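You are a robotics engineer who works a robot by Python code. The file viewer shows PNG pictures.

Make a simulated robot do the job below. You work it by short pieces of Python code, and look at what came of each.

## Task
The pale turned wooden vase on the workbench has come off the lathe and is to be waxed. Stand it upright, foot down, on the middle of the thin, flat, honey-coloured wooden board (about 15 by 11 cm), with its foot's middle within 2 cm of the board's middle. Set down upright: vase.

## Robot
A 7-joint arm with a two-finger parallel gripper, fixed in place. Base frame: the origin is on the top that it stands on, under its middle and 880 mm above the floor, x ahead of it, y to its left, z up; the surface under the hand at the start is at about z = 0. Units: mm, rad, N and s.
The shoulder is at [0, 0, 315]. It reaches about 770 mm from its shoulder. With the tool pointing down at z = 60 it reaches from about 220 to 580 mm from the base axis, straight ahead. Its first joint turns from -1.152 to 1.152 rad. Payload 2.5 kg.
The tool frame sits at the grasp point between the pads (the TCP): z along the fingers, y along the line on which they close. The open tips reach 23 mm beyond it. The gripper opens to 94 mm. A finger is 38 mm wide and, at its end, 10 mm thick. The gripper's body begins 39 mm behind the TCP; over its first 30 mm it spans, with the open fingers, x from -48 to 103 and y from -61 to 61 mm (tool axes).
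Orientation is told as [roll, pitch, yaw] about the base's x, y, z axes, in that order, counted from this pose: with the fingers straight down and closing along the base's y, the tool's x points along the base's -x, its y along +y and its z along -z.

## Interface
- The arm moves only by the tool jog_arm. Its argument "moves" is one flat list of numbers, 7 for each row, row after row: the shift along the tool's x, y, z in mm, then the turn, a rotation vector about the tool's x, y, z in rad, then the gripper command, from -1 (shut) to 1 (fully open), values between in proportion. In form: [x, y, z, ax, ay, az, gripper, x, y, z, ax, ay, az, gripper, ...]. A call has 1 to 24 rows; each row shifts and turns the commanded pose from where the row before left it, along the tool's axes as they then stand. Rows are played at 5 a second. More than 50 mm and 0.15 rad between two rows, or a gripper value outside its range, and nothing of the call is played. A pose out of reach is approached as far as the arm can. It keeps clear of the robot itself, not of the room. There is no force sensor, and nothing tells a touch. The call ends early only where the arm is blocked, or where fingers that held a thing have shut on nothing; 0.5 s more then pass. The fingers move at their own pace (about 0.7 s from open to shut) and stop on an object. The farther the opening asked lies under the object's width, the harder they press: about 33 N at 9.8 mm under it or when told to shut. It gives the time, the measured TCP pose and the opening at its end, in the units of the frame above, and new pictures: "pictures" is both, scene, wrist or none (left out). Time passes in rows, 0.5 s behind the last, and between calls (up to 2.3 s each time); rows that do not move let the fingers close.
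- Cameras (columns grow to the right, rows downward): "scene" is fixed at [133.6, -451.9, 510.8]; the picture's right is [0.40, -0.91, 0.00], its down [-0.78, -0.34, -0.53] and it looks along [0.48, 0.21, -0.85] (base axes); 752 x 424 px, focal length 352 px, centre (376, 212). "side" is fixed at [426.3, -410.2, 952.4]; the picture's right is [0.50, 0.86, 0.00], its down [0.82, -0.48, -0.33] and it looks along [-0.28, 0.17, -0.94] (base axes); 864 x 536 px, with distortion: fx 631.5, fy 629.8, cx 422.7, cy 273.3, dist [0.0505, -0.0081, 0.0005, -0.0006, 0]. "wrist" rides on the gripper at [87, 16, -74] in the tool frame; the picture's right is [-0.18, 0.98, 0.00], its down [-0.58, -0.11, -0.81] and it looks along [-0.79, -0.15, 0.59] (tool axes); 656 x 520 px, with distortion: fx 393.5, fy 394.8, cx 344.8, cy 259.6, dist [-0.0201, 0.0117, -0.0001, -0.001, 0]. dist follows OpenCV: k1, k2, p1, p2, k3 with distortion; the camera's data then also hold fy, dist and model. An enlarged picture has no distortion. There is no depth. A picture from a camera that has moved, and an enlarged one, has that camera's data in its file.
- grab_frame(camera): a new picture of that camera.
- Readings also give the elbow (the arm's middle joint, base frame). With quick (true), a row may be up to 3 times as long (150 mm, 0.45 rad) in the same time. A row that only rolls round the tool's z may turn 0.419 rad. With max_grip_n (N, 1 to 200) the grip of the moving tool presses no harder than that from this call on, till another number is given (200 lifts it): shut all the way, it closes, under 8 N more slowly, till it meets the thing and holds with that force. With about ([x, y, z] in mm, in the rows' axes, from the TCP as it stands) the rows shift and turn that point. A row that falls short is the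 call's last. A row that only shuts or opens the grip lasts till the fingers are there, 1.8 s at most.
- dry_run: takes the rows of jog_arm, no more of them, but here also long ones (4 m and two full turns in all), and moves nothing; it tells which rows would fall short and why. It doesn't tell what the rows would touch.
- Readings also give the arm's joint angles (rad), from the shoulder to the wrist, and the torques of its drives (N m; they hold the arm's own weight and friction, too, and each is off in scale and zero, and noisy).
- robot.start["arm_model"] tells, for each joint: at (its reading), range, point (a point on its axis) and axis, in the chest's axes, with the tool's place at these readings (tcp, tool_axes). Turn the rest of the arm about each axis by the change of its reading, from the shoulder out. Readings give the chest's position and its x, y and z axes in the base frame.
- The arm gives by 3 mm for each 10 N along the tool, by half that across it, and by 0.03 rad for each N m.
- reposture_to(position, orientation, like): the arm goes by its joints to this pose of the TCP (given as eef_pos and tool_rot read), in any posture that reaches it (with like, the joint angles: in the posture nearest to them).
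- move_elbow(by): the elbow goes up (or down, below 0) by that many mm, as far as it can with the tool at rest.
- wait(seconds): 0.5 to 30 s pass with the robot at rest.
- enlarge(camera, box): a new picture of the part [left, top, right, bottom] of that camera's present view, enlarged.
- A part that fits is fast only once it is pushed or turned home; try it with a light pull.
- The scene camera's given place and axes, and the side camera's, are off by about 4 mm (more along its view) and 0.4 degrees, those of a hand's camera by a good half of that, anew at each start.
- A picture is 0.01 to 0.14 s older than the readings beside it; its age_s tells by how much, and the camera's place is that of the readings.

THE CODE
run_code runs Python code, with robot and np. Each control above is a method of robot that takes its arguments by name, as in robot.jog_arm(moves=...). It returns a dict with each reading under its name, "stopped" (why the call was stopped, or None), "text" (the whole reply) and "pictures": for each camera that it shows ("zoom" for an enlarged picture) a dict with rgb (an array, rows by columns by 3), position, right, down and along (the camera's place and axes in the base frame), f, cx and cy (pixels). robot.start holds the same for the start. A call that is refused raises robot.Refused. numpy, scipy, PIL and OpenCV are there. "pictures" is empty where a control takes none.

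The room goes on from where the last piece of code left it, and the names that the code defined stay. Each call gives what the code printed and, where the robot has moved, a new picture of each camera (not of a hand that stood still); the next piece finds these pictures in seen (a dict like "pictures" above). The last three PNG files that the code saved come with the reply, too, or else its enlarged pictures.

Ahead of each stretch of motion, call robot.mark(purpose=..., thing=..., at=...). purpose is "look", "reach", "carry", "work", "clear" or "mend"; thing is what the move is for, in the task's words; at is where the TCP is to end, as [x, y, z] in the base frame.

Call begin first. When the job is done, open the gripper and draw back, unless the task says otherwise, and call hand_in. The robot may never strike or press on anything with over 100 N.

Request:
begin()

```text
The code runs in /workdir/runs/start0.
t: 0.0
eef_pos: [257.3, -322.7, 279.3]
tool_rot: [0.0, -0.001, -0.001]
width: 94.1
joint angles: [0.852, 0.4, -0.061, 1.712, 0.028, 1.031, -0.922]
joint torques: [-1.05, -8.85, -1.63, -4.69, 0.16, 0.09, 0.01]
elbow: [92.8, -109.5, 582.0]
chest position: [0.7, -0.5, 314.6]
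chest axes: [[1.0, 0.0002, 0.0], [-0.0002, 1.0, 0.0], [0.0, 0.0, 1.0]]
at 0 s; pictures: scene, wrist, side
```

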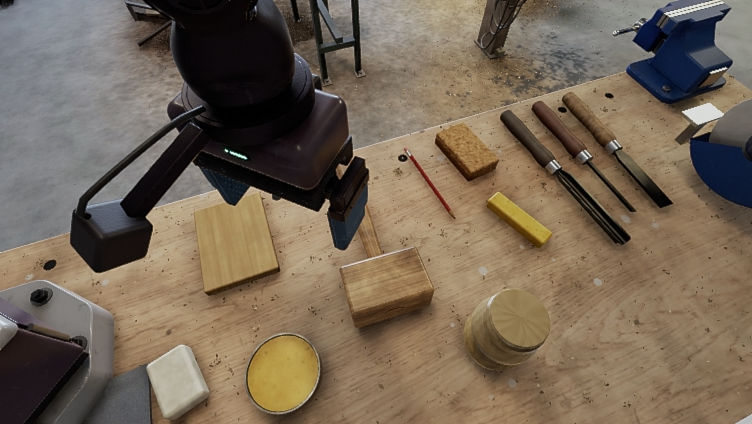

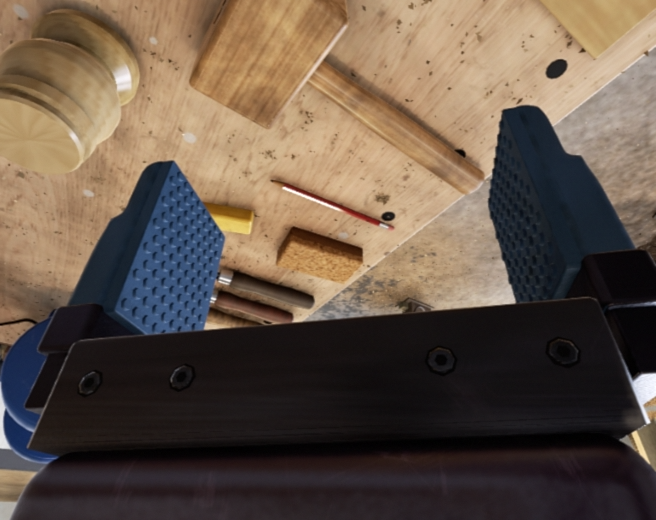

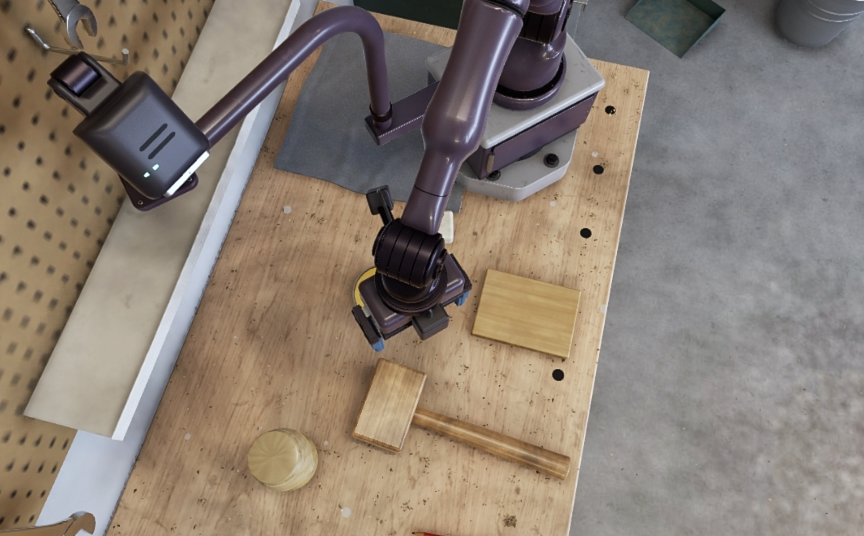

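```python
import json
print({k:v for k,v in robot.start.items() if k not in('pictures',)})
for k,p in robot.start['pictures'].items():
    print(k,{a:(b if a!='rgb' else b.shape) for a,b in p.items()})
z1=robot.enlarge(camera='scene',box=[440,270,580,390])
z2=robot.enlarge(camera='side',box=[230,410,340,510])
z3=robot.enlarge(camera='wrist',box=[0,0,200,190])
for z in (z1,z2,z3): print(z['text'],{a:(b if a!='rgb' else b.shape) for a,b in z['pictures']['zoom'].items()})
```

```text
{'stopped': None, 'text': 't: 0.0\neef_pos: [257.3, -322.7, 279.3]\ntool_rot: [0.0, -0.001, -0.001]\nwidth: 94.1\njoint angles: [0.852, 0.4, -0.061, 1.712, 0.028, 1.031, -0.922]\njoint torques: [-1.05, -8.85, -1.63, -4.69, 0.16, 0.09, 0.01]\nelbow: [92.8, -109.5, 582.0]\nchest position: [0.7, -0.5, 314.6]\nchest axes: [[1.0, 0.0002, 0.0], [-0.0002, 1.0, 0.0], [0.0, 0.0, 1.0]]', 't': 0.0, 'eef_pos': [257.3, -322.7, 279.3], 'tool_rot': [0.0, -0.001, -0.001], 'width': 94.1, 'joint angles': [0.852, 0.4, -0.061, 1.712, 0.028, 1.031, -0.922], 'joint torques': [-1.05, -8.85, -1.63, -4.69, 0.16, 0.09, 0.01], 'elbow': [92.8, -109.5, 582.0], 'chest position': [0.7, -0.5, 314.6], 'chest axes': [[1.0, 0.0002, 0.0], [-0.0002, 1.0, 0.0], [0.0, 0.0, 1.0]], 'arm_model': {'at': [0.85155, 0.39916, -0.06074, 1.71164, 0.0274, 1.03149, -0.92188], 'range': [[-1.11701, 1.11701], [-1.46608, 2.05949], [-2.56563, 2.56563], [0.03491, 2.56563], [-2.86234, 2.86234], [-2.00713, 2.00713], [-3.00197, 3.00197]], 'point': [[0.0, 0.0, -115.0], [0.0, 0.0, 0.0], [23.0, -26.3, 82.9], [92.1, -107.7, 265.8], [151.0, -184.1, 240.0], [256.8, -323.5, 135.2], [256.8, -323.6, 71.2]], 'axis': [[0.0, 0.0, -1.0], [0.7523, 0.6588, 0.0], [0.256, -0.2924, 0.9214], [0.7878, 0.6155, -0.0236], [0.5187, -0.6836, -0.5135], [0.7966, 0.6045, 0.0], [0.0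, -0.0001, -1.0]], 'slides': [False, False, False, False, False, False, False], 'tcp': [256.8, -323.6, -35.8], 'tool_axes': [[-1.0, -0.0002, 0.0], [-0.0002, 1.0, -0.0001], [0.0, -0.0001, -1.0]]}}
scene {'position': array([ 133.6, -451.9,  510.8]), 'right': array([ 0.4046, -0.9145,  0.    ]), 'down': array([-0.7766, -0.3437, -0.528 ]), 'along': array([ 0.4828,  0.2136, -0.8493]), 'f': 351.5, 'cx': 376.0, 'cy': 212.0, 'age_s': 0.04, 'rgb': (424, 752, 3)}
wrist {'position': array([ 170.2, -307.7,  353.3]), 'right': array([1.840e-01, 9.829e-01, 7.000e-04]), 'down': array([ 0.5828, -0.1097,  0.8052]), 'along': array([ 0.7916, -0.1477, -0.593 ]), 'f': 393.5, 'cx': 344.8, 'cy': 259.6, 'fy': 394.8, 'dist': array([-0.0201,  0.0117, -0.0001, -0.001 ,  0.    ]), 'model': 'radial', 'age_s': 0.023, 'rgb': (520, 656, 3)}
side {'position': array([ 426.3, -410.2,  952.4]), 'right': array([0.5042, 0.8636, 0.    ]), 'down': array([ 0.8158, -0.4763, -0.3282]), 'along': array([-0.2834,  0.1655, -0.9446]), 'f': 631.5, 'cx': 422.7, 'cy': 273.3, 'fy': 629.8, 'dist': array([ 0.0505, -0.0081,  0.0005, -0.0006,  0.    ]), 'model': 'radial', 'age_s': 0.018, 'rgb': (536, 864, 3)}
3.53 times; it has an f, cx and cy of its own {'position': array([ 133.6, -451.9,  510.8]), 'right': array([ 0.4046, -0.9145,  0.    ]), 'down': array([-0.7766, -0.3437, -0.528 ]), 'along': array([ 0.4828,  0.2136, -0.8493]), 'f': 1241.8, 'cx': -97.5, 'cy': -204.9, 'age_s': 0.04, 'rgb': (424, 752, 3)}
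5.41 times; it has an f, cx and cy of its own {'position': array([ 426.3, -410.2,  952.4]), 'right': array([0.5042, 0.8636, 0.    ]), 'down': array([ 0.8158, -0.4763, -0.3282]), 'along': array([-0.2834,  0.1655, -0.9446]), 'f': 3416.5, 'cx': 1170.9, 'cy': -736.0, 'age_s': 0.018, 'rgb': (538, 864, 3)}
2.73 times; it has an f, cx and cy of its own {'position': array([ 170.2, -307.7,  353.3]), 'right': array([1.840e-01, 9.829e-01, 7.000e-04]), 'down': array([ 0.5828, -0.1097,  0.8052]), 'along': array([ 0.7916, -0.1477, -0.593 ]), 'f': 1072.6, 'cx': 950.5, 'cy': 710.2, 'age_s': 0.023, 'rgb': (521, 656, 3)}
at 0 s; pictures: 002_zoom.png, 003_zoom.png, 004_zoom.png
```

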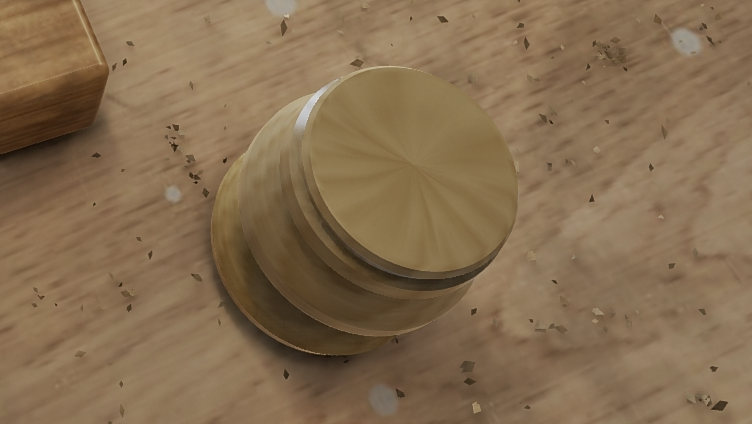

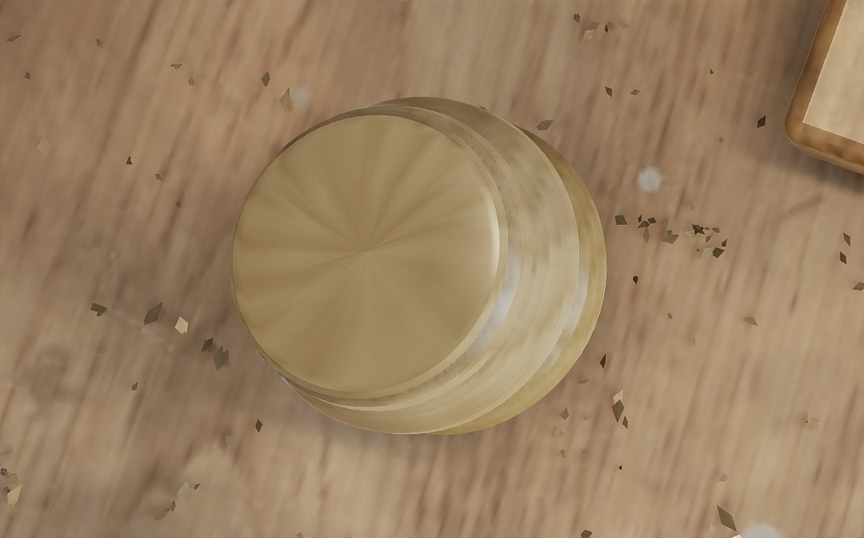

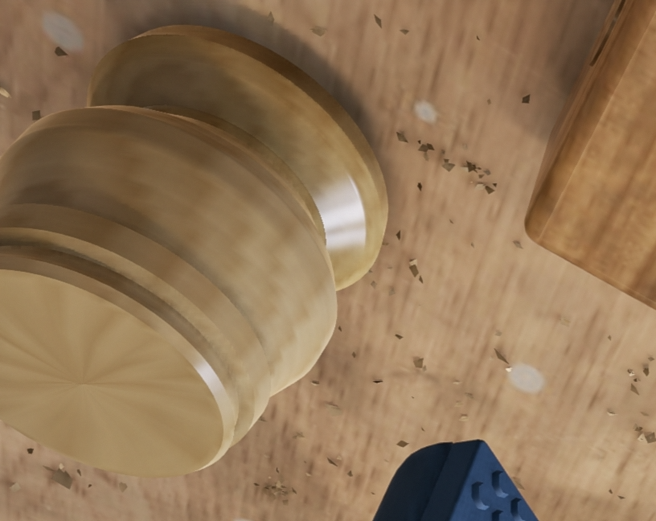

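```python
import cv2
from PIL import Image, ImageDraw
from scipy.spatial.transform import Rotation as Rot
from scipy.optimize import least_squares
def camR(p):
    R=np.array([p['right'],p['down'],p['along']],float)
    u,s,vt=np.linalg.svd(R); return u@vt
def K(p): return np.array([[p['f'],0,p['cx']],[0,p.get('fy',p['f']),p['cy']],[0,0,1.]])
def ray(p,uv):
    d=p.get('dist',np.zeros(5))
    n=cv2.undistortPoints(np.array([[uv]],float),K(p),np.array(d,float))[0,0]
    v=camR(p).T@np.array([n[0],n[1],1.]); return np.array(p['position'],float),v/np.linalg.norm(v)
def proj(p,X):
    X=np.atleast_2d(X).astype(float)
    c=(X-p['position'])@camR(p).T
    return cv2.projectPoints(c,np.zeros(3),np.zeros(3),K(p),np.array(p.get('dist',np.zeros(5)),float))[0][:,0]
def onz(p,uv,z):
    o,v=ray(p,uv); return o+v*(z-o[2])/v[2]
def tri(obs):
    A=np.zeros((3,3));b=np.zeros(3)
    rs=[ray(p,uv) for p,uv in obs]
    for o,v in rs:
        M=np.eye(3)-np.outer(v,v);A+=M;b+=M@o
    X=np.linalg.solve(A,b)
    return X,[round(float(np.linalg.norm(np.cross(X-o,v))),1) for o,v in rs]
Z1,Z2,Z3=[z['pictures']['zoom'] for z in (z1,z2,z3)]
S0=robot.start['pictures']
print(tri([(Z1,(416,165)),(Z2,(364,254)),(Z3,(80,384))]))
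print(tri([(Z1,(416,165)),(Z2,(364,254))]))
# paint spots
print(tri([(Z1,(173,193)),(Z2,(649,179)),(Z3,(426,111))]))
print(tri([(Z1,(383,400)),(Z2,(302,96)),(Z3,(62,32))]))
z4=robot.enlarge(camera='scene',box=[170,180,310,305])
z5=robot.enlarge(camera='side',box=[460,255,600,370])
Z4,Z5=[z['pictures']['zoom'] for z in (z4,z5)]
```

```text
(array([ 294.01701091, -551.78904007,  128.35022161]), [2.0, 1.8, 0.8])
(array([ 293.91762204, -552.22578771,  125.84224543]), [1.7, 1.7])
(array([ 295.54764229, -498.19924689,    2.46973271]), [1.9, 1.5, 1.0])
(array([ 242.56652142, -568.12476127,   42.71261266]), [13.4, 8.7, 8.5])
at 0 s; pictures: 005_zoom.png, 006_zoom.png
```

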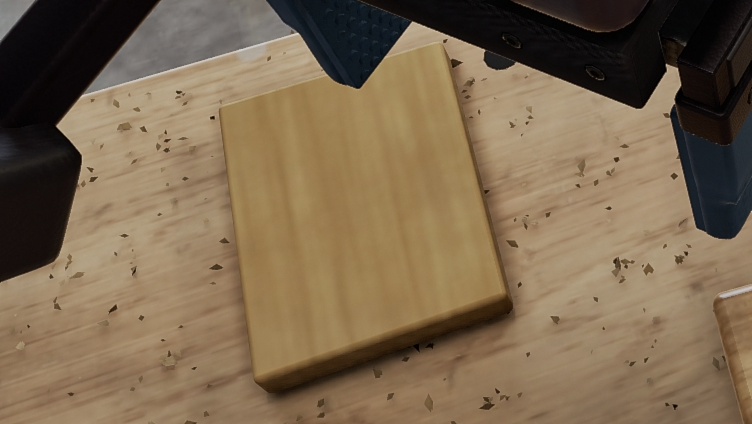

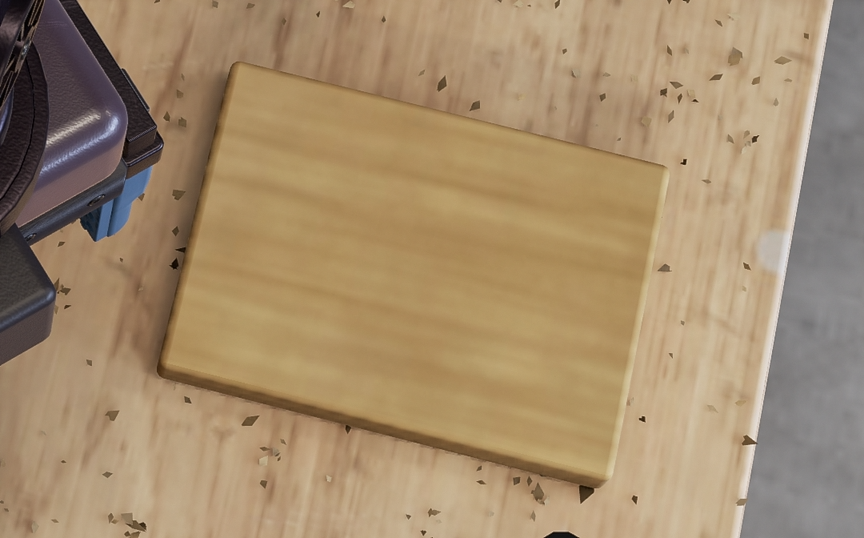

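```python
sc=[(220,108),(443,42),(509,293),(256,378)]
sd=[(669,167),(607,478),(160,366),(235,62)]
B=[]
for a,b in zip(sc,sd):
    X,e=tri([(Z4,a),(Z5,b)]);B.append(X);print(X.round(1),e,onz(Z4,a,15).round(1),onz(Z5,b,15).round(1))
B=np.array(B);print(B.mean(0),[np.linalg.norm(B[i]-B[i-1]) for i in range(4)])
# bench points near board
print(tri([(Z4,(216,267)),(Z5,(475,105))]),tri([(Z4,(224,240)),(Z5,(442,83))]))
print(tri([(Z4,(216,267)),(Z5,(442,83))]),tri([(Z4,(224,240)),(Z5,(475,105))]))
print(tri([(Z4,(512,243)),(Z5,(251,420))]),tri([(Z4,(554,319)),(Z5,(112,414))]))
def circfit(P):
    A=np.c_[2*P[:,:2],np.ones(len(P))];b=(P[:,:2]**2).sum(1)
    s=np.linalg.lstsq(A,b,rcond=None)[0];r=np.sqrt(s[2]+s[0]**2+s[1]**2)
    return s[:2].round(1),round(r,1),(np.linalg.norm(P[:,:2]-s[:2],axis=1)-r).round(1)
print('rim')
for p,pts in ((Z1,[(242,155),(220,186),(211,230),(222,280),(260,330),(325,355),(385,345)]),(Z2,[(520,127),(570,163),(598,210),(606,260),(590,335),(540,400),(460,434)]),(Z3,[(88,100),(110,50),(180,25),(260,48),(340,105),(380,170),(387,215),(372,265),(340,290)])):
    print(circfit(np.array([onz(p,u,3) for u in pts])))
print('foot')
for p,pts in ((Z1,[(385,66),(450,85),(500,135),(518,190),(500,250),(440,279),(370,262),(320,208),(301,145),(325,92)]),(Z2,[(232,265),(255,185),(300,135),(370,112),(450,137),(500,200),(507,250),(480,335),(420,388),(360,399),(290,377),(245,320)])):
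    print(circfit(np.array([onz(p,u,126) for u in pts])))
for z in (50,60,70,80):
  print('belly',z)
  for p,pts in ((Z1,[(305,96),(265,125),(243,165),(239,210),(260,268),(310,318),(370,335),(430,322),(465,292)]),(Z2,[(420,97),(490,112),(545,158),(578,240),(560,335),(500,405),(410,433),(340,420)])):
    print(circfit(np.array([onz(p,u,z) for u in pts])))
```

```text
[293.8 -48.1  12.7] [0.7, 0.7] [293.4 -50.6  15. ] [293.6 -48.4  15. ]
[ 370.5 -126.9   14.8] [1.2, 1.2] [ 370.9 -128.2   15. ] [ 369.8 -125.9   15. ]
[ 266.6 -231.8   16.1] [1.0, 1.0] [ 267.4 -232.3   15. ] [ 265.9 -230.7   15. ]
[ 189.6 -153.9   15.4] [0.4, 0.4] [ 189.9 -154.1   15. ] [ 189.2 -153.5   15. ]
[ 280.12108165 -140.19902647   14.75461758] [np.float64(148.56028404561823), np.float64(110.04221075025566), np.float64(147.59501681515533), np.float64(109.56485131985951)]
(array([233.31682048, -76.37289173, -27.24138981]), [1.8, 1.8]) (array([ 233.96576047, -101.78069569,   22.33267055]), [2.4, 2.4])
(array([227.4482323 , -91.97588136,  -2.10542697]), [0.4, 0.4]) (array([239.97222691, -86.96100458,  -1.17556993]), [0.4, 0.4])
(array([ 294.01748492, -211.75689276,   -2.05780489]), [0.7, 0.7]) (array([ 269.1073707 , -250.12993   ,   -1.71757764]), [0.5, 0.5])
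rim
(array([ 299.1, -557.2]), np.float64(41.8), array([ 0.3, -0.3, -0.3,  0.2,  0.6, -0.6,  0.2]))
(array([ 290.8, -553.1]), np.float64(41.0), array([-0.1,  0.1,  0.2, -0.1, -0.2,  0. ,  0. ]))
(array([ 302.7, -566.1]), np.float64(43.3), array([ 0.5, -0.9, -0.2,  0.1,  1.3,  0.1, -1.2, -0.8,  1.1]))
foot
(array([ 291.9, -552.2]), np.float64(32.4), array([ 0.2, -0.1, -0.1,  0. ,  0.1, -0. ,  0.2, -0.6,  0.4, -0.1]))
(array([ 295. , -549.3]), np.float64(32.0), array([-0. ,  0.1,  0.7,  0.3, -0.7, -0.2, -0.2,  0.3,  0.7,  0. , -0.3,
       -0.6]))
belly 50
(array([ 300.7, -557.8]), np.float64(42.7), array([ 0.9, -0.7, -0.7, -0. ,  0.4,  0.8, -0.4, -0.7,  0.3]))
(array([ 291. , -552.9]), np.float64(41.0), array([ 0.4, -0.1, -0.5,  0.1,  0.2,  0.3, -0.3, -0. ]))
belly 60
(array([ 297. , -555.5]), np.float64(41.7), array([ 0.9, -0.7, -0.6, -0. ,  0.4,  0.8, -0.4, -0.6,  0.3]))
(array([ 292.5, -551.3]), np.float64(40.5), array([ 0.4, -0.1, -0.5,  0.1,  0.2,  0.3, -0.3, -0. ]))
belly 70
(array([ 293.4, -553.2]), np.float64(40.8), array([ 0.8, -0.7, -0.6, -0. ,  0.4,  0.7, -0.4, -0.6,  0.3]))
(array([ 294. , -549.7]), np.float64(40.1), array([ 0.4, -0.1, -0.5,  0.1,  0.2,  0.3, -0.3, -0. ]))
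belly 80
(array([ 289.8, -550.9]), np.float64(39.9), array([ 0.8, -0.7, -0.6, -0. ,  0.4,  0.7, -0.4, -0.6,  0.3]))
(array([ 295.5, -548.2]), np.float64(39.6), array([ 0.4, -0.1, -0.5,  0.1,  0.2,  0.3, -0.3, -0. ]))
at 0 s; pictures: none, as the robot has not moved
```

```python
def topview(p,x0,x1,y0,y1,s,z=0):
    # rows: x descending, cols: y descending
    xs=np.arange(x1,x0,-1/s);ys=np.arange(y1,y0,-1/s)
    X,Y=np.meshgrid(xs,ys,indexing='ij')
    P=np.c_[X.ravel(),Y.ravel(),np.full(X.size,z)]
    uv=proj(p,P).reshape(X.shape+(2,)).astype(np.float32)
    return cv2.remap(np.ascontiguousarray(p['rgb']),uv[...,0],uv[...,1],cv2.INTER_CUBIC)
def grid(im,x0,x1,y0,y1,s,st=50):
    im=im.copy()
    for x in range(int(np.ceil(x0/st))*st,x1+1,st):
        r=int((x1-x)*s);cv2.line(im,(0,r),(im.shape[1],r),(0,255,255),1);cv2.putText(im,str(x),(2,r-2),0,0.4,(255,0,0),1)
    for y in range(int(np.ceil(y0/st))*st,y1+1,st):
        c=int((y1-y)*s);cv2.line(im,(c,0),(c,im.shape[0]),(0,255,255),1);cv2.putText(im,str(y),(c+2,12),0,0.4,(255,0,0),1)
    return im
a=(-50,600,-750,50,1.3)
Image.fromarray(grid(topview(S0['side'],*a),*a,st=100)).save('t_side.png')
Image.fromarray(grid(topview(S0['scene'],*a),*a,st=100)).save('t_scene.png')
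a=(220,400,-640,-460,2.5)
Image.fromarray(np.hstack([grid(topview(p,*a),*a) for p in (Z1,Z2,Z3)])).save('t_v.png')
```

```text
at 0 s; pictures: t_side.png, t_scene.png, t_v.png
```

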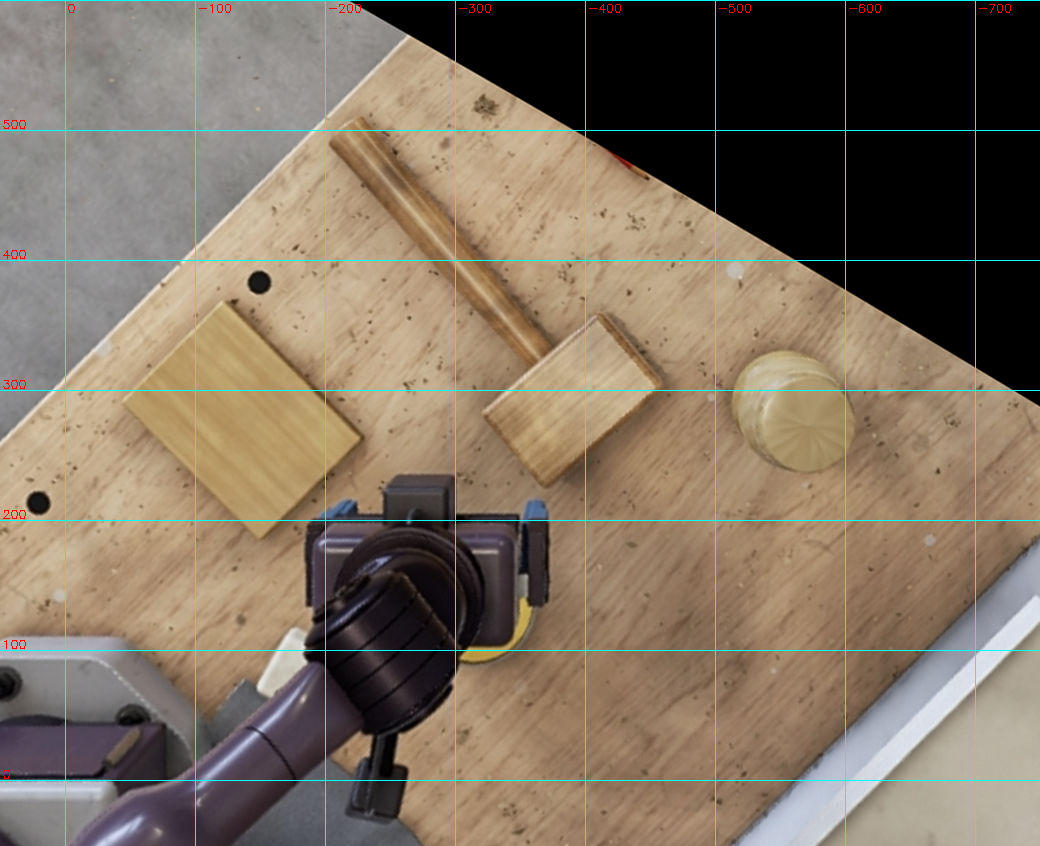

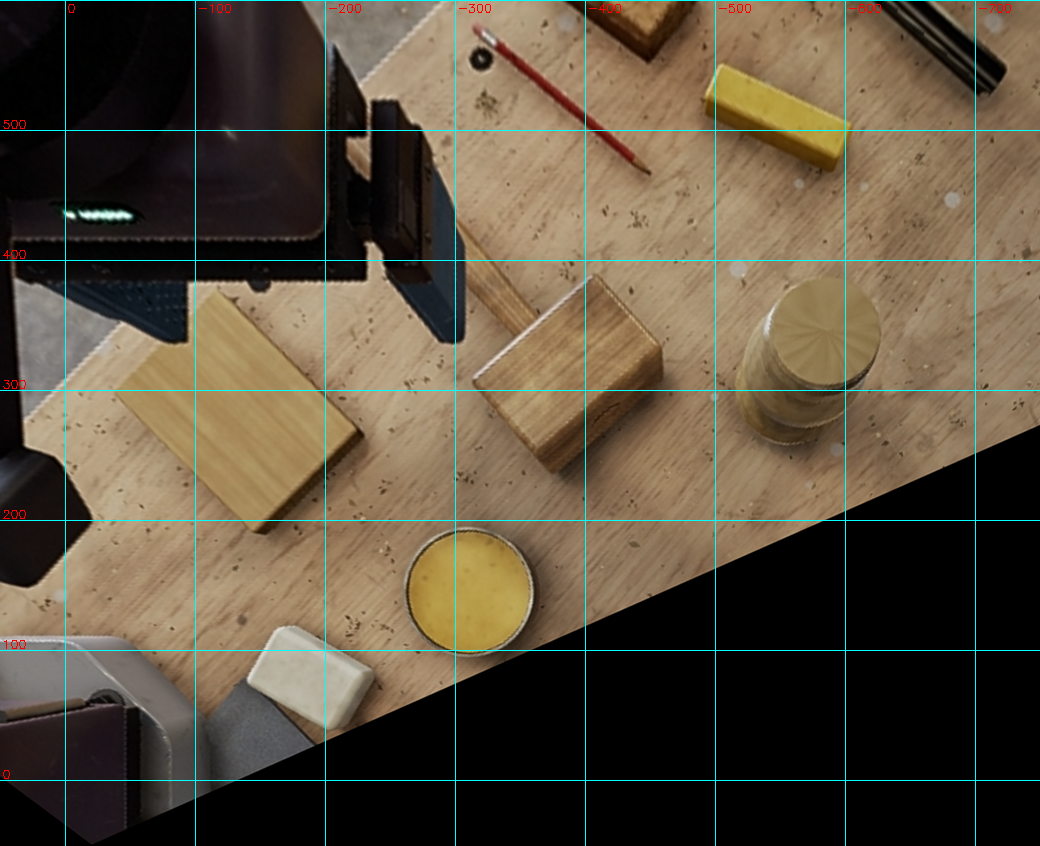

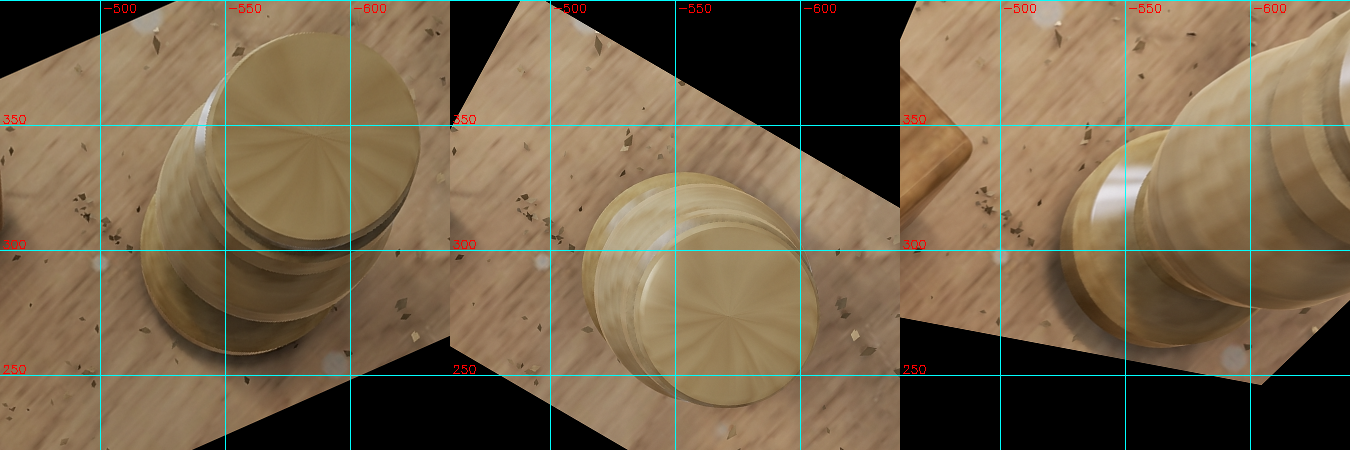

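```python
def zoom(c,box): return robot.enlarge(camera=c,box=box)['pictures']['zoom']
W1=zoom('wrist',[20,0,150,103])
W2=zoom('wrist',[0,70,135,177])
C1=zoom('scene',[445,285,575,378])
```

```text
at 0 s; pictures: 007_zoom.png, 008_zoom.png, 009_zoom.png
```

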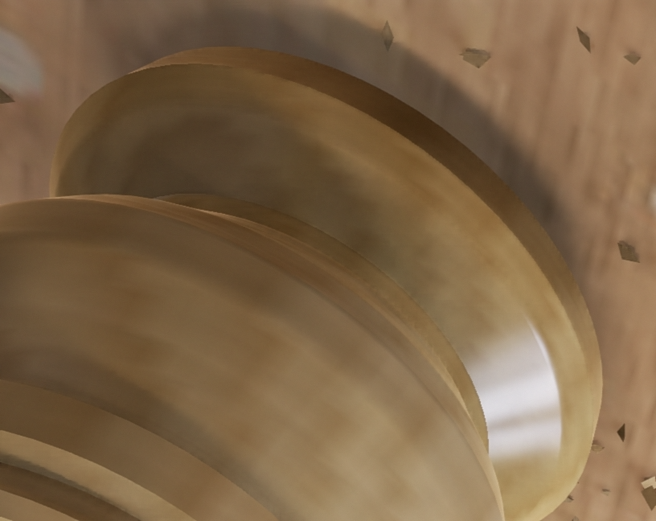

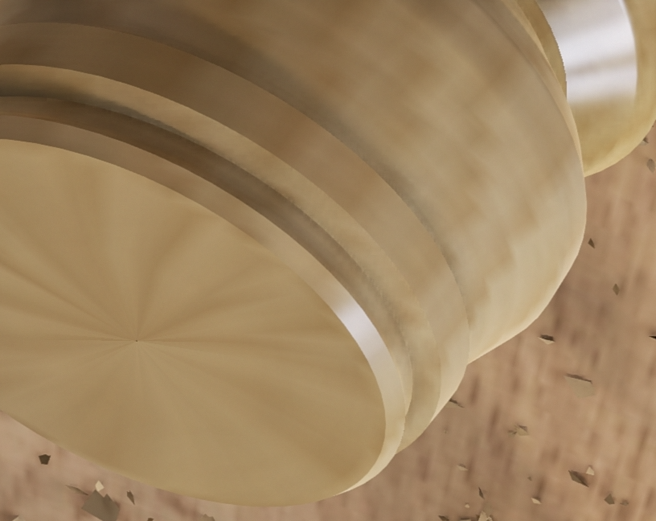

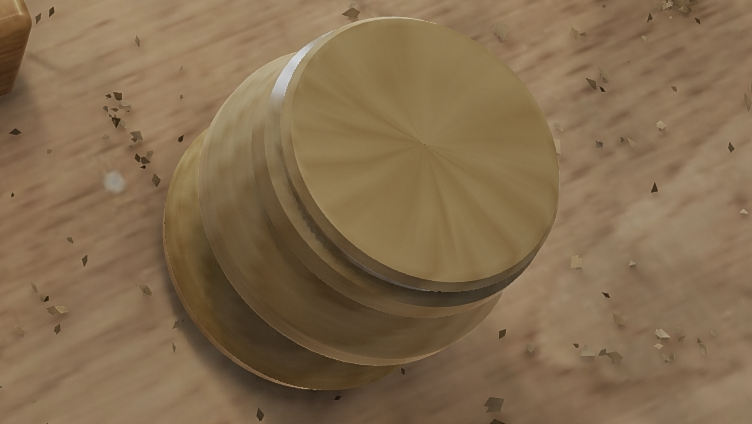

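```python
H1=zoom('scene',[50,0,400,280])
H2=zoom('side',[330,170,500,365])
H3=zoom('side',[30,0,480,280])
```

```text
at 0 s; pictures: 010_zoom.png, 011_zoom.png, 012_zoom.png
```

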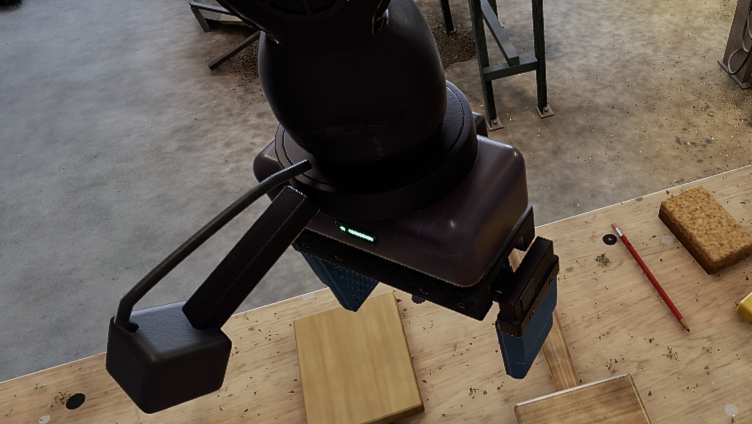

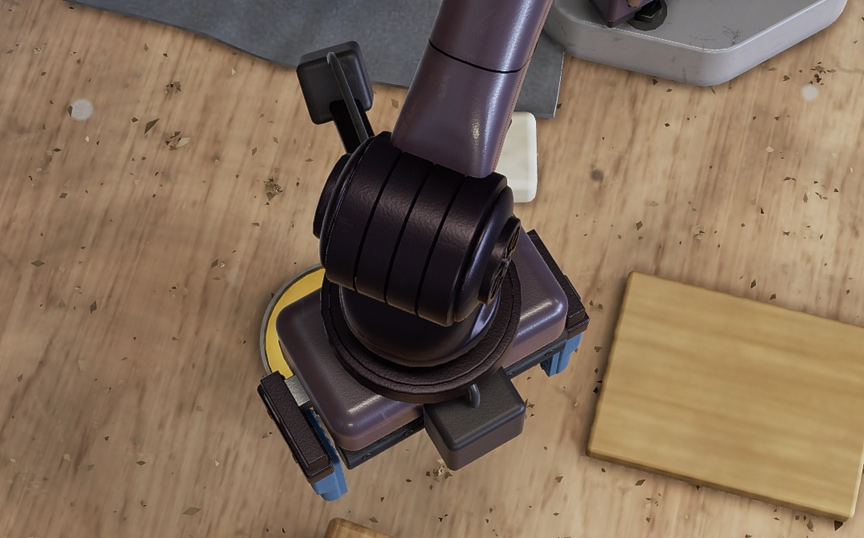

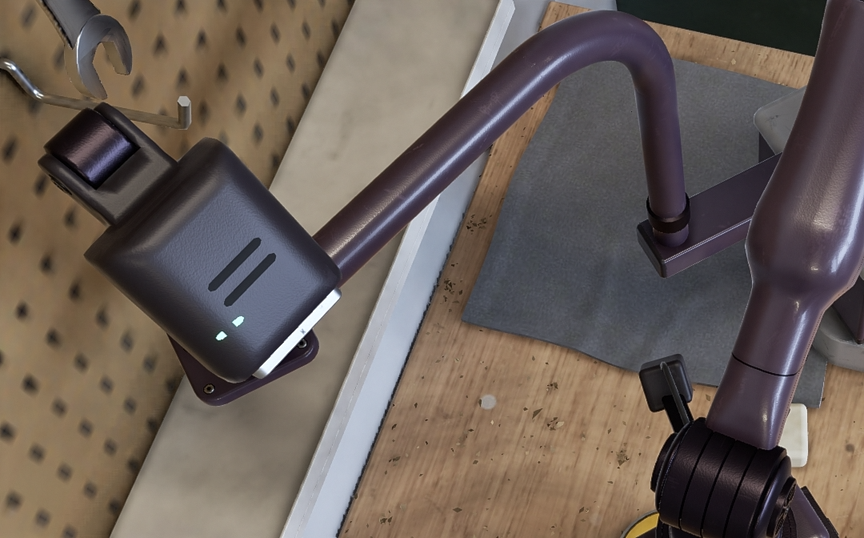

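```python
import copy
# high-res tiles for bench matching
tiles={'scene':[zoom('scene',b) for b in ([330,200,620,424],[150,200,440,424],[330,110,620,280])],
       'side':[zoom('side',b) for b in ([180,340,480,536],[380,340,680,536],[380,200,680,400])],
       'wrist':[zoom('wrist',b) for b in ([0,0,330,260],[326,0,656,260])]}
def patch(cam,x,y,h=22,s=2):
    for p in tiles[cam]:
        uv=proj(p,[[x+i*h,y+j*h,0] for i in(-1,1) for j in(-1,1)])
        H,W=p['rgb'].shape[:2]
        if (uv>0).all() and (uv[:,0]<W).all() and (uv[:,1]<H).all():
            g=cv2.cvtColor(topview(p,x-h,x+h,y-h,y+h,s),cv2.COLOR_RGB2GRAY).astype(np.float32)
            return cv2.GaussianBlur(g,(0,0),1.2)-cv2.GaussianBlur(g,(0,0),6)
M=[]
for x in range(150,560,20):
  for y in range(-660,-60,20):
    t=patch('scene',x,y,14)
    if t is None or t.std()<1.5: continue
    for c in('side','wrist'):
        q=patch(c,x,y,22)
        if q is None: continue
        r=cv2.matchTemplate(q,t,cv2.TM_CCOEFF_NORMED);_,mx,_,l=cv2.minMaxLoc(r)
        if mx>0.75 and 1<l[0]<31 and 1<l[1]<31 and t.std()<9:
            M.append((c,x,y,x-(l[1]-16)/2,y-(l[0]-16)/2,mx))
print(len(M),sum(m[0]=='wrist' for m in M))
def adj(p,d):
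    q=dict(p);R=camR(p)@Rot.from_rotvec(d[3:]).as_matrix().T
    q['position']=np.array(p['position'])+d[:3];q['right'],q['down'],q['along']=R;return q
obs=[(c,proj(S0['scene'],[x,y,0])[0],proj(S0[c],[x2,y2,0])[0]) for c,x,y,x2,y2,_ in M]
names=['scene','side','wrist']
def res(v):
    D={n:v[6*i:6*i+6] for i,n in enumerate(names)};C={n:adj(S0[n],D[n]) for n in names};zb=v[18]
    r=[]
    for c,a,b in obs: r+=list((onz(C['scene'],a,zb)-onz(C[c],b,zb))[:2]/0.5)
    ob=[(adj(C1,D['scene']),(425,144)),(adj(Z2,D['side']),(364,254)),(adj(W2,D['wrist']),(137,340))]
    X,_=tri(ob)
    for p,u in ob:
        o,w=ray(p,u);r+=list(np.cross(X-o,w)/0.3)
    for n,k in zip(names,(1,1,.6)): r+=list(D[n][:3]/(3*k))+list(D[n][3:]/(0.005*k))
    r.append(zb/1.5)
    return np.array(r)
s=least_squares(res,np.zeros(19),loss='soft_l1',x_scale=[1,1,1,.002,.002,.002]*3+[1])
D={n:s.x[6*i:6*i+6] for i,n in enumerate(names)};print(D,s.x[18],np.median(abs(s.fun)))
ob=[(adj(C1,D['scene']),(425,144)),(adj(Z2,D['side']),(364,254)),(adj(W2,D['wrist']),(137,340))]
T,e=tri(ob);print(T,e)
def ring(p,cam,pts):
    p=adj(p,D[cam])
    f=lambda v:[np.linalg.norm(onz(p,u,v[0])[:2]-T[:2])-v[1] for u in pts]
    s=least_squares(f,[60,35]);return s.x.round(1),np.abs(s.fun).max().round(1)
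for n,p,c,pts in [('a',W1,'wrist',[(140,68),(180,51),(230,46),(300,58),(400,100),(480,160),(550,238),(590,310),(602,370)]),
 ('b',W1,'wrist',[(55,165),(75,112),(130,73),(200,64),(280,78),(380,122),(470,190),(540,268),(580,345),(592,410),(580,475),(545,518)]),
 ('c',W1,'wrist',[(160,196),(210,194),(280,213),(370,268),(440,338),(480,400),(488,440)]),
 ('d',W1,'wrist',[(0,205),(100,195),(200,213),(300,260),(400,340),(470,430),(500,510)]),
 ('foot',W2,'wrist',[(0,140),(80,156),(180,197),(280,262),(350,335),(385,410),(375,465),(330,497),(250,505),(130,482),(0,412)]),
 ('ch',W2,'wrist',[(0,116),(90,133),(190,175),(290,243),(365,320),(403,390),(400,440)]),
 ('st',W2,'wrist',[(0,64),(100,78),(200,120),(300,190),(390,280),(437,360),(435,415)]),
 ('sb',W2,'wrist',[(0,25),(70,23),(180,52),(300,120),(400,205),(460,295),(468,350)]),
 ('rimS',Z1,'scene',[(242,155),(220,186),(211,230),(222,280),(260,330),(325,355),(385,345)]),
 ('rimD',Z2,'side',[(520,127),(570,163),(598,210),(606,260),(590,335),(540,400),(460,434)]),
 ('belS',Z1,'scene',[(305,96),(265,125),(243,165),(239,210),(260,268),(310,318),(370,335),(430,322),(465,292)]),
 ('belD',Z2,'side',[(420,97),(490,112),(545,158),(578,240),(560,335),(500,405),(410,433),(340,420)])]:
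    print(n,ring(p,c,pts))
B=np.array([tri([(adj(Z4,D['scene']),a),(adj(Z5,D['side']),b)])[0] for a,b in zip(sc,sd)]);print(B,B.mean(0))
Image.fromarray(W1['rgb']).save('w1.png')
```

```text
208 64
{'scene': array([ 2.96363839e+00, -8.40314147e-01, -2.23078511e+00,  1.16112591e-03,
       -5.04550800e-04, -1.66816411e-03]), 'side': array([-4.25005831e-01,  1.75788488e+00, -3.45807418e+00, -5.73528724e-03,
        4.14688132e-04, -2.15534532e-03]), 'wrist': array([-6.45363069e-01, -2.57303343e-01, -6.84394874e-01, -5.26893500e-03,
       -1.66879408e-03,  1.91566804e-04])} 6.228630369403721 0.3229462771799376
[ 294.17642168 -552.22099871  129.82317253] [0.2, 0.2, 0.1]
a (array([19.8, 38.2]), np.float64(0.5))
b (array([29.6, 39.5]), np.float64(0.5))
c (array([47.6, 29.2]), np.float64(0.4))
d (array([66.7, 37.8]), np.float64(0.6))
foot (array([130.2,  30.8]), np.float64(0.5))
ch (array([70.1, 46.8]), np.float64(24.6))
st (array([60.3, 46.7]), np.float64(26.0))
sb (array([35.1, 58.7]), np.float64(19.7))
rimS (array([25.7, 39.7]), np.float64(0.7))
rimD (array([30.2, 39.9]), np.float64(0.5))
belS (array([74.1, 40.2]), np.float64(0.8))
belD (array([73.1, 39.9]), np.float64(0.9))
[[ 295.16765828  -55.67469012   19.30347598]
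 [ 370.64649824 -133.28380168   20.97823801]
 [ 267.95262969 -236.83505276   23.28153424]
 [ 192.33358931 -160.23953063   23.04746068]] [ 281.52509388 -146.5082688    21.65267723]
at 0 s; pictures: w1.png
```

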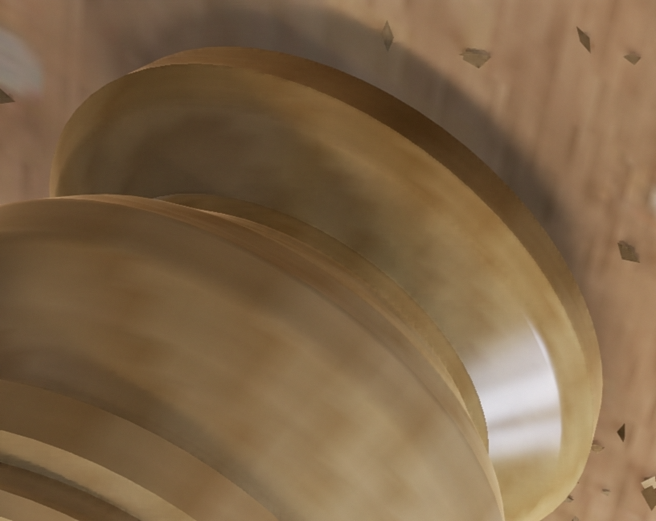

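```python
def res(v):
    D={n:v[6*i:6*i+6] for i,n in enumerate(names)};C={n:adj(S0[n],D[n]) for n in names}
    r=[]
    for c,a,b in obs: r+=list((proj(C[c],onz(C['scene'],a,0))[0]-b)/1.0)
    ob=[(adj(C1,D['scene']),(425,144)),(adj(Z2,D['side']),(364,254)),(adj(W2,D['wrist']),(137,340))]
    X,_=tri(ob)
    for p,u in ob:
        o,w=ray(p,u);r+=list(np.cross(X-o,w)/0.3)
    for n,k in zip(names,(1,1,.6)): r+=list(D[n][:3]/(3*k))+list(D[n][3:]/(0.005*k))
    return np.array(r)
s=least_squares(res,np.zeros(18),loss='soft_l1',x_scale=[1,1,1,.002,.002,.002]*3)
D={n:s.x[6*i:6*i+6] for i,n in enumerate(names)};print({k:v.round(4) for k,v in D.items()},np.median(abs(s.fun)))
ob=[(adj(C1,D['scene']),(425,144)),(adj(Z2,D['side']),(364,254)),(adj(W2,D['wrist']),(137,340))]
T,e=tri(ob);print(T,e)
def ring(p,cam,pts):
    p=adj(p,D[cam]);best=None
    for z in np.arange(-10,140,0.5):
        r=np.array([np.linalg.norm(onz(p,u,z)[:2]-T[:2]) for u in pts])
        if best is None or r.std()<best[2]: best=(z,r.mean(),r.std())
    return np.round(best,2)
RR=[('a',W1,'wrist',[(140,68),(180,51),(230,46),(300,58),(400,100),(480,160),(550,238),(590,310),(602,370)]),
 ('b',W1,'wrist',[(55,165),(75,112),(130,73),(200,64),(280,78),(380,122),(470,190),(540,268),(580,345),(592,410),(580,475),(545,518)]),
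 ('c',W1,'wrist',[(160,196),(210,194),(280,213),(370,268),(440,338),(480,400),(488,440)]),
 ('d',W1,'wrist',[(0,205),(100,195),(200,213),(300,260),(400,340),(470,430),(500,510)]),
 ('foot',W2,'wrist',[(0,140),(80,156),(180,197),(280,262),(350,335),(385,410),(375,465),(330,497),(250,505),(130,482),(0,412)]),
 ('ch',W2,'wrist',[(0,116),(90,133),(190,175),(290,243),(365,320),(403,390),(400,440)]),
 ('st',W2,'wrist',[(0,64),(100,78),(200,120),(300,190),(390,280),(437,360),(435,415)]),
 ('sb',W2,'wrist',[(0,25),(70,23),(180,52),(300,120),(400,205),(460,295),(468,350)]),
 ('rimS',Z1,'scene',[(242,155),(220,186),(211,230),(222,280),(260,330),(325,355),(385,345)]),
 ('rimD',Z2,'side',[(520,127),(570,163),(598,210),(606,260),(590,335),(540,400),(460,434)]),
 ('belS',Z1,'scene',[(305,96),(265,125),(243,165),(239,210),(260,268),(310,318),(370,335),(430,322),(465,292)]),
 ('belD',Z2,'side',[(420,97),(490,112),(545,158),(578,240),(560,335),(500,405),(410,433),(340,420)])]
for n,p,c,pts in RR: print(n,ring(p,c,pts))
B=np.array([tri([(adj(Z4,D['scene']),a),(adj(Z5,D['side']),b)])[0] for a,b in zip(sc,sd)]);print(B,B.mean(0))
# envelope of the profile from the wrist silhouette
sil=[(W2,u) for u in [(340,495),(375,478),(396,455),(420,433),(445,405),(462,378),(467,364),(500,345),(528,327),(548,305),(575,262),(586,225),(585,178),(620,160),(650,130)]]+[(W1,u) for u in RR[0][3]+[(160,196),(100,195),(0,205),(52,195),(55,160)]+RR[2][3]]
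for z in range(0,131,4):
    print(z,round(min(np.linalg.norm(onz(adj(p,D['wrist']),u,z)[:2]-T[:2]) for p,u in sil if not (z<44 and u in RR[2][3]+[(100,195)])),1),end=' | ')
```

```text
{'scene': array([ 2.1525e+00, -1.0482e+00, -1.9290e+00,  1.2000e-03, -4.0000e-04,
       -1.6000e-03]), 'side': array([ 5.8920e-01,  2.9610e-01,  2.3761e+00, -3.9000e-03, -1.6000e-03,
       -3.1000e-03]), 'wrist': array([-9.4660e-01,  2.5250e-01, -1.5857e+00, -2.5000e-03, -5.0000e-04,
        1.1000e-03])} 0.16075098322460235
[ 295.19546728 -553.64087678  125.6410363 ] [0.2, 0.1, 0.1]
a [14.   38.55  0.23]
b [24.   39.98  0.27]
c [42.5  29.59  0.26]
d [62.   38.37  0.36]
foot [126.    31.08   0.24]
ch [123.5   32.86   0.21]
st [116.5   35.4    0.68]
sb [106.5   36.04   0.3 ]
rimS [20.   40.16  0.45]
rimD [24.   40.39  0.3 ]
belS [69.   40.7   0.57]
belD [68.   40.34  0.49]
[[ 296.53636565  -50.38825673   12.79098673]
 [ 372.99442465 -129.16519001   14.61484504]
 [ 268.8905121  -234.12937384   16.98323159]
 [ 192.28346353 -156.40528937   16.57825891]] [ 282.67619148 -142.52202749   15.24183057]
0 28.5 | 4 31.3 | 8 34.1 | 12 36.9 | 16 38.7 | 20 39.3 | 24 39.6 | 28 38.0 | 32 36.8 | 36 35.8 | 40 35.2 | 44 29.8 | 48 31.6 | 52 33.6 | 56 35.4 | 60 37.1 | 64 39.0 | 68 40.2 | 72 40.8 | 76 40.3 | 80 39.3 | 84 38.2 | 88 36.7 | 92 35.5 | 96 34.9 | 100 34.7 | 104 35.1 | 108 35.0 | 112 34.5 | 116 33.8 | 120 33.1 | 124 32.2 | 128 30.6 |
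at 0 s; pictures: none, as the robot has not moved
```

```python
R0=np.diag([-1.,1,-1])
def pose(r): return np.array(r['eef_pos'],float),Rot.from_euler('xyz',r['tool_rot']).as_matrix()@R0
p0,Rt0=pose(robot.start)
def totool(X): return Rt0.T@(X-p0)
def onplane_tool(p,uv,ax,val):
    o,v=ray(p,uv);o=totool(o);v=Rt0.T@v;return (o+v*(val-o[ax])/v[ax]).round(1)
w=S0['wrist']
print('pad -y',[onplane_tool(w,u,1,-47) for u in [(174,162),(225,236),(204,329),(118,324)]])
print('pad +y',[onplane_tool(w,u,1,47) for u in [(503,110),(488,205),(516,300),(565,270)]])
print('palm edge',[onplane_tool(w,u,2,-39) for u in [(75,341),(595,297)]])
h1=adj(H1,D['scene']);h2=adj(H2,D['side'])
print('tip',totool(tri([(h1,(506,374)),(adj(w,D['wrist']),(150,166))])[0]))
# camera housing: overlay candidate box
ca=np.array([-0.79,-0.15,0.59]);cr=np.array([-0.18,0.98,0]);cd=np.array([-0.58,-0.11,-0.81])
box=np.array([np.array([87,16,-74])+ca*a+cr*b+cd*c for a in(-2,-26) for b in(-14,14) for c in(-14,14)])
print(box.round(0))
for n,h in(('h1',h1),('h2',h2)):
    im=h['rgb'].copy()
    for u in proj(h,box@Rt0.T+p0): cv2.circle(im,tuple(int(a) for a in u),3,(255,0,0),-1)
    for u in proj(h,np.array([[x,y,z] for x in(-48,) for y in(-15,15) for z in(-39,-69,-90)])@Rt0.T+p0): cv2.circle(im,tuple(int(a) for a in u),3,(0,255,0),-1)
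    Image.fromarray(im).save(n+'.png')
sC=adj(S0['scene'],D['scene']);sD=adj(S0['side'],D['side'])
for a,b in [((340,267),(426,374)),((416,248),(400,448)),((433,289),(353,433)),((352,314),(380,359))]:
    print('mallet',tri([(sC,a),(sD,b)]))
print('tin',circfit(np.array([onz(sC,u,20) for u in [(290,333),(322,365),(275,415),(245,380),(260,346),(308,400)]])),[onz(h2,u,20).round(0) for u in[(261,335),(280,288),(315,265)]])
```

```text
pad -y [array([ 23. , -47. ,  15.6]), array([-11.5, -47. ,  16.3]), array([-11.9, -47. , -20.1]), array([ 21.1, -47. , -35.1])]
pad +y [array([16.5, 47. , 24.7]), array([-22.6,  47. ,  25.4]), array([-22.9,  47. , -13.8]), array([ 14.8,  47. , -28.7])]
palm edge [array([ 22.5, -54.7, -39. ]), array([ 21.6,  47. , -39. ])]
tip [ 25.22422489 -52.36400412  14.12496074]
[[  99.    4.  -64.]
 [  83.    1.  -87.]
 [  94.   32.  -64.]
 [  78.   28.  -87.]
 [ 118.    8.  -78.]
 [ 102.    5. -101.]
 [ 113.   35.  -78.]
 [  97.   32. -101.]]
mallet (array([ 292.59080017, -328.3214695 ,   53.02364116]), [0.3, 0.3])
mallet (array([ 362.3701174 , -412.89536081,   53.22410039]), [2.4, 2.4])
mallet (array([ 312.35966886, -456.83573013,   58.78943125]), [0.5, 0.5])
mallet (array([ 240.3473413 , -373.47979747,   55.07119073]), [0.8, 0.8])
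tin (array([ 146.9, -318.7]), np.float64(48.0), array([-0.1,  0.9,  0.2,  0.6, -0.6, -1. ])) [array([ 120., -357.,   20.]), array([ 101., -335.,   20.]), array([  98., -311.,   20.])]
at 0 s; pictures: h1.png, h2.png
```

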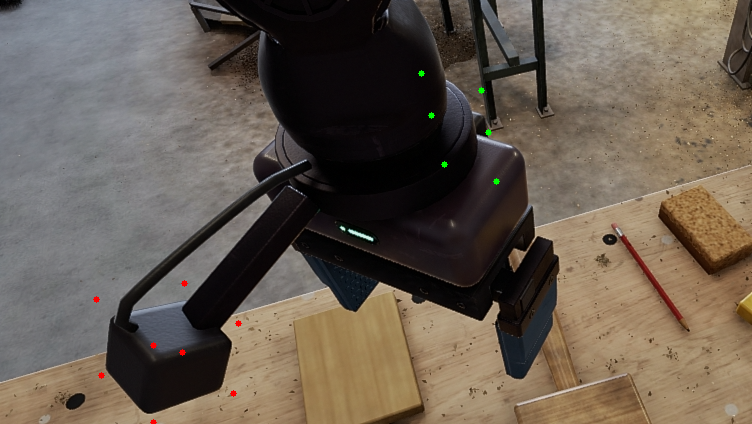

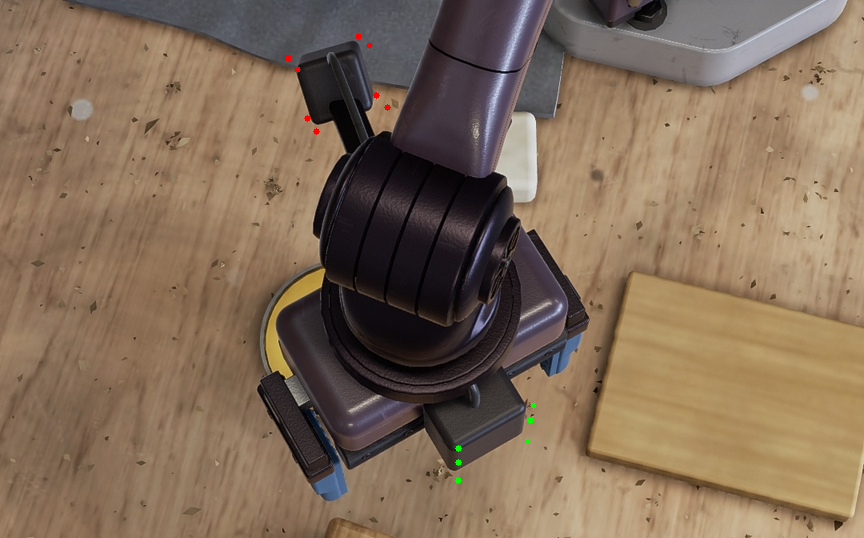

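```python
from scipy.spatial.transform import Slerp
up=np.array([0,0,1.]);rad=np.radians
def dvec(psi): return np.array([np.cos(rad(psi)),np.sin(rad(psi)),0])
def Rtool(psi,t):
    # t>0: fingers point toward azimuth psi, t degrees from straight down
    d=dvec(psi);z=np.sin(rad(t))*d-np.cos(rad(t))*up;y=np.cross(up,d);return np.c_[np.cross(y,z),y,z]
def rows(start,poses):
    p,R=start;out=[]
    for q,Q,g in poses:
        out+=list(R.T@(q-p))+list(Rot.from_matrix(R.T@Q).as_rotvec())+[g];p,R=q,Q
    return [float(a) for a in out]
def stats(m):
    a=np.array(m).reshape(-1,7);return len(a),np.linalg.norm(a[:,:3],axis=1).round(0),np.linalg.norm(a[:,3:6],axis=1).round(3)
V=np.array([295,-552.8,0]);BC=np.array([282,-142,15.])
ps1,ps2=-62,45
R1=Rtool(ps1,55);G1=V+115*up-3*R1[:,2]
d2=dvec(ps2)
R2=Rtool(ps2,-35);G2=BC+41*up+60*d2-3*R2[:,2]
R3=Rtool(ps2,35);G3=BC+41*up-35*d2-4*R3[:,2]
R4=Rtool(ps2,-55);G4=BC+106*up-4*R4[:,2]
plan=[(G1-70*R1[:,2],R1,1),(G1,R1,1),(G1+60*up,R1,1),((G1+G2)/2+110*up,Rtool(-10,10),1),(G2+40*up,R2,1),(G2,R2,1),((G2+G3)/2+12*up,Rtool(ps2,0),1),(G3,R3,1),((G3+G4)/2+45*up,Rtool(ps2,-10),1),(G4+20*up,R4,1),(G4,R4,1),(G4-90*R4[:,2],R4,1)]
print(robot.dry_run(moves=rows((p0,Rt0),plan))['text'])
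for n in (2,6,8,11): print(n,robot.dry_run(moves=rows((p0,Rt0),plan[:n])))
```

```text
every row is in reach
2 {'stopped': None, 'text': 'every row is in reach', 'every row is in reach': '', 'pictures': {}}
6 {'stopped': None, 'text': 'every row is in reach', 'every row is in reach': '', 'pictures': {}}
8 {'stopped': None, 'text': 'every row is in reach', 'every row is in reach': '', 'pictures': {}}
11 {'stopped': None, 'text': 'every row is in reach', 'every row is in reach': '', 'pictures': {}}
at 0 s; pictures: scene, wrist, side
```

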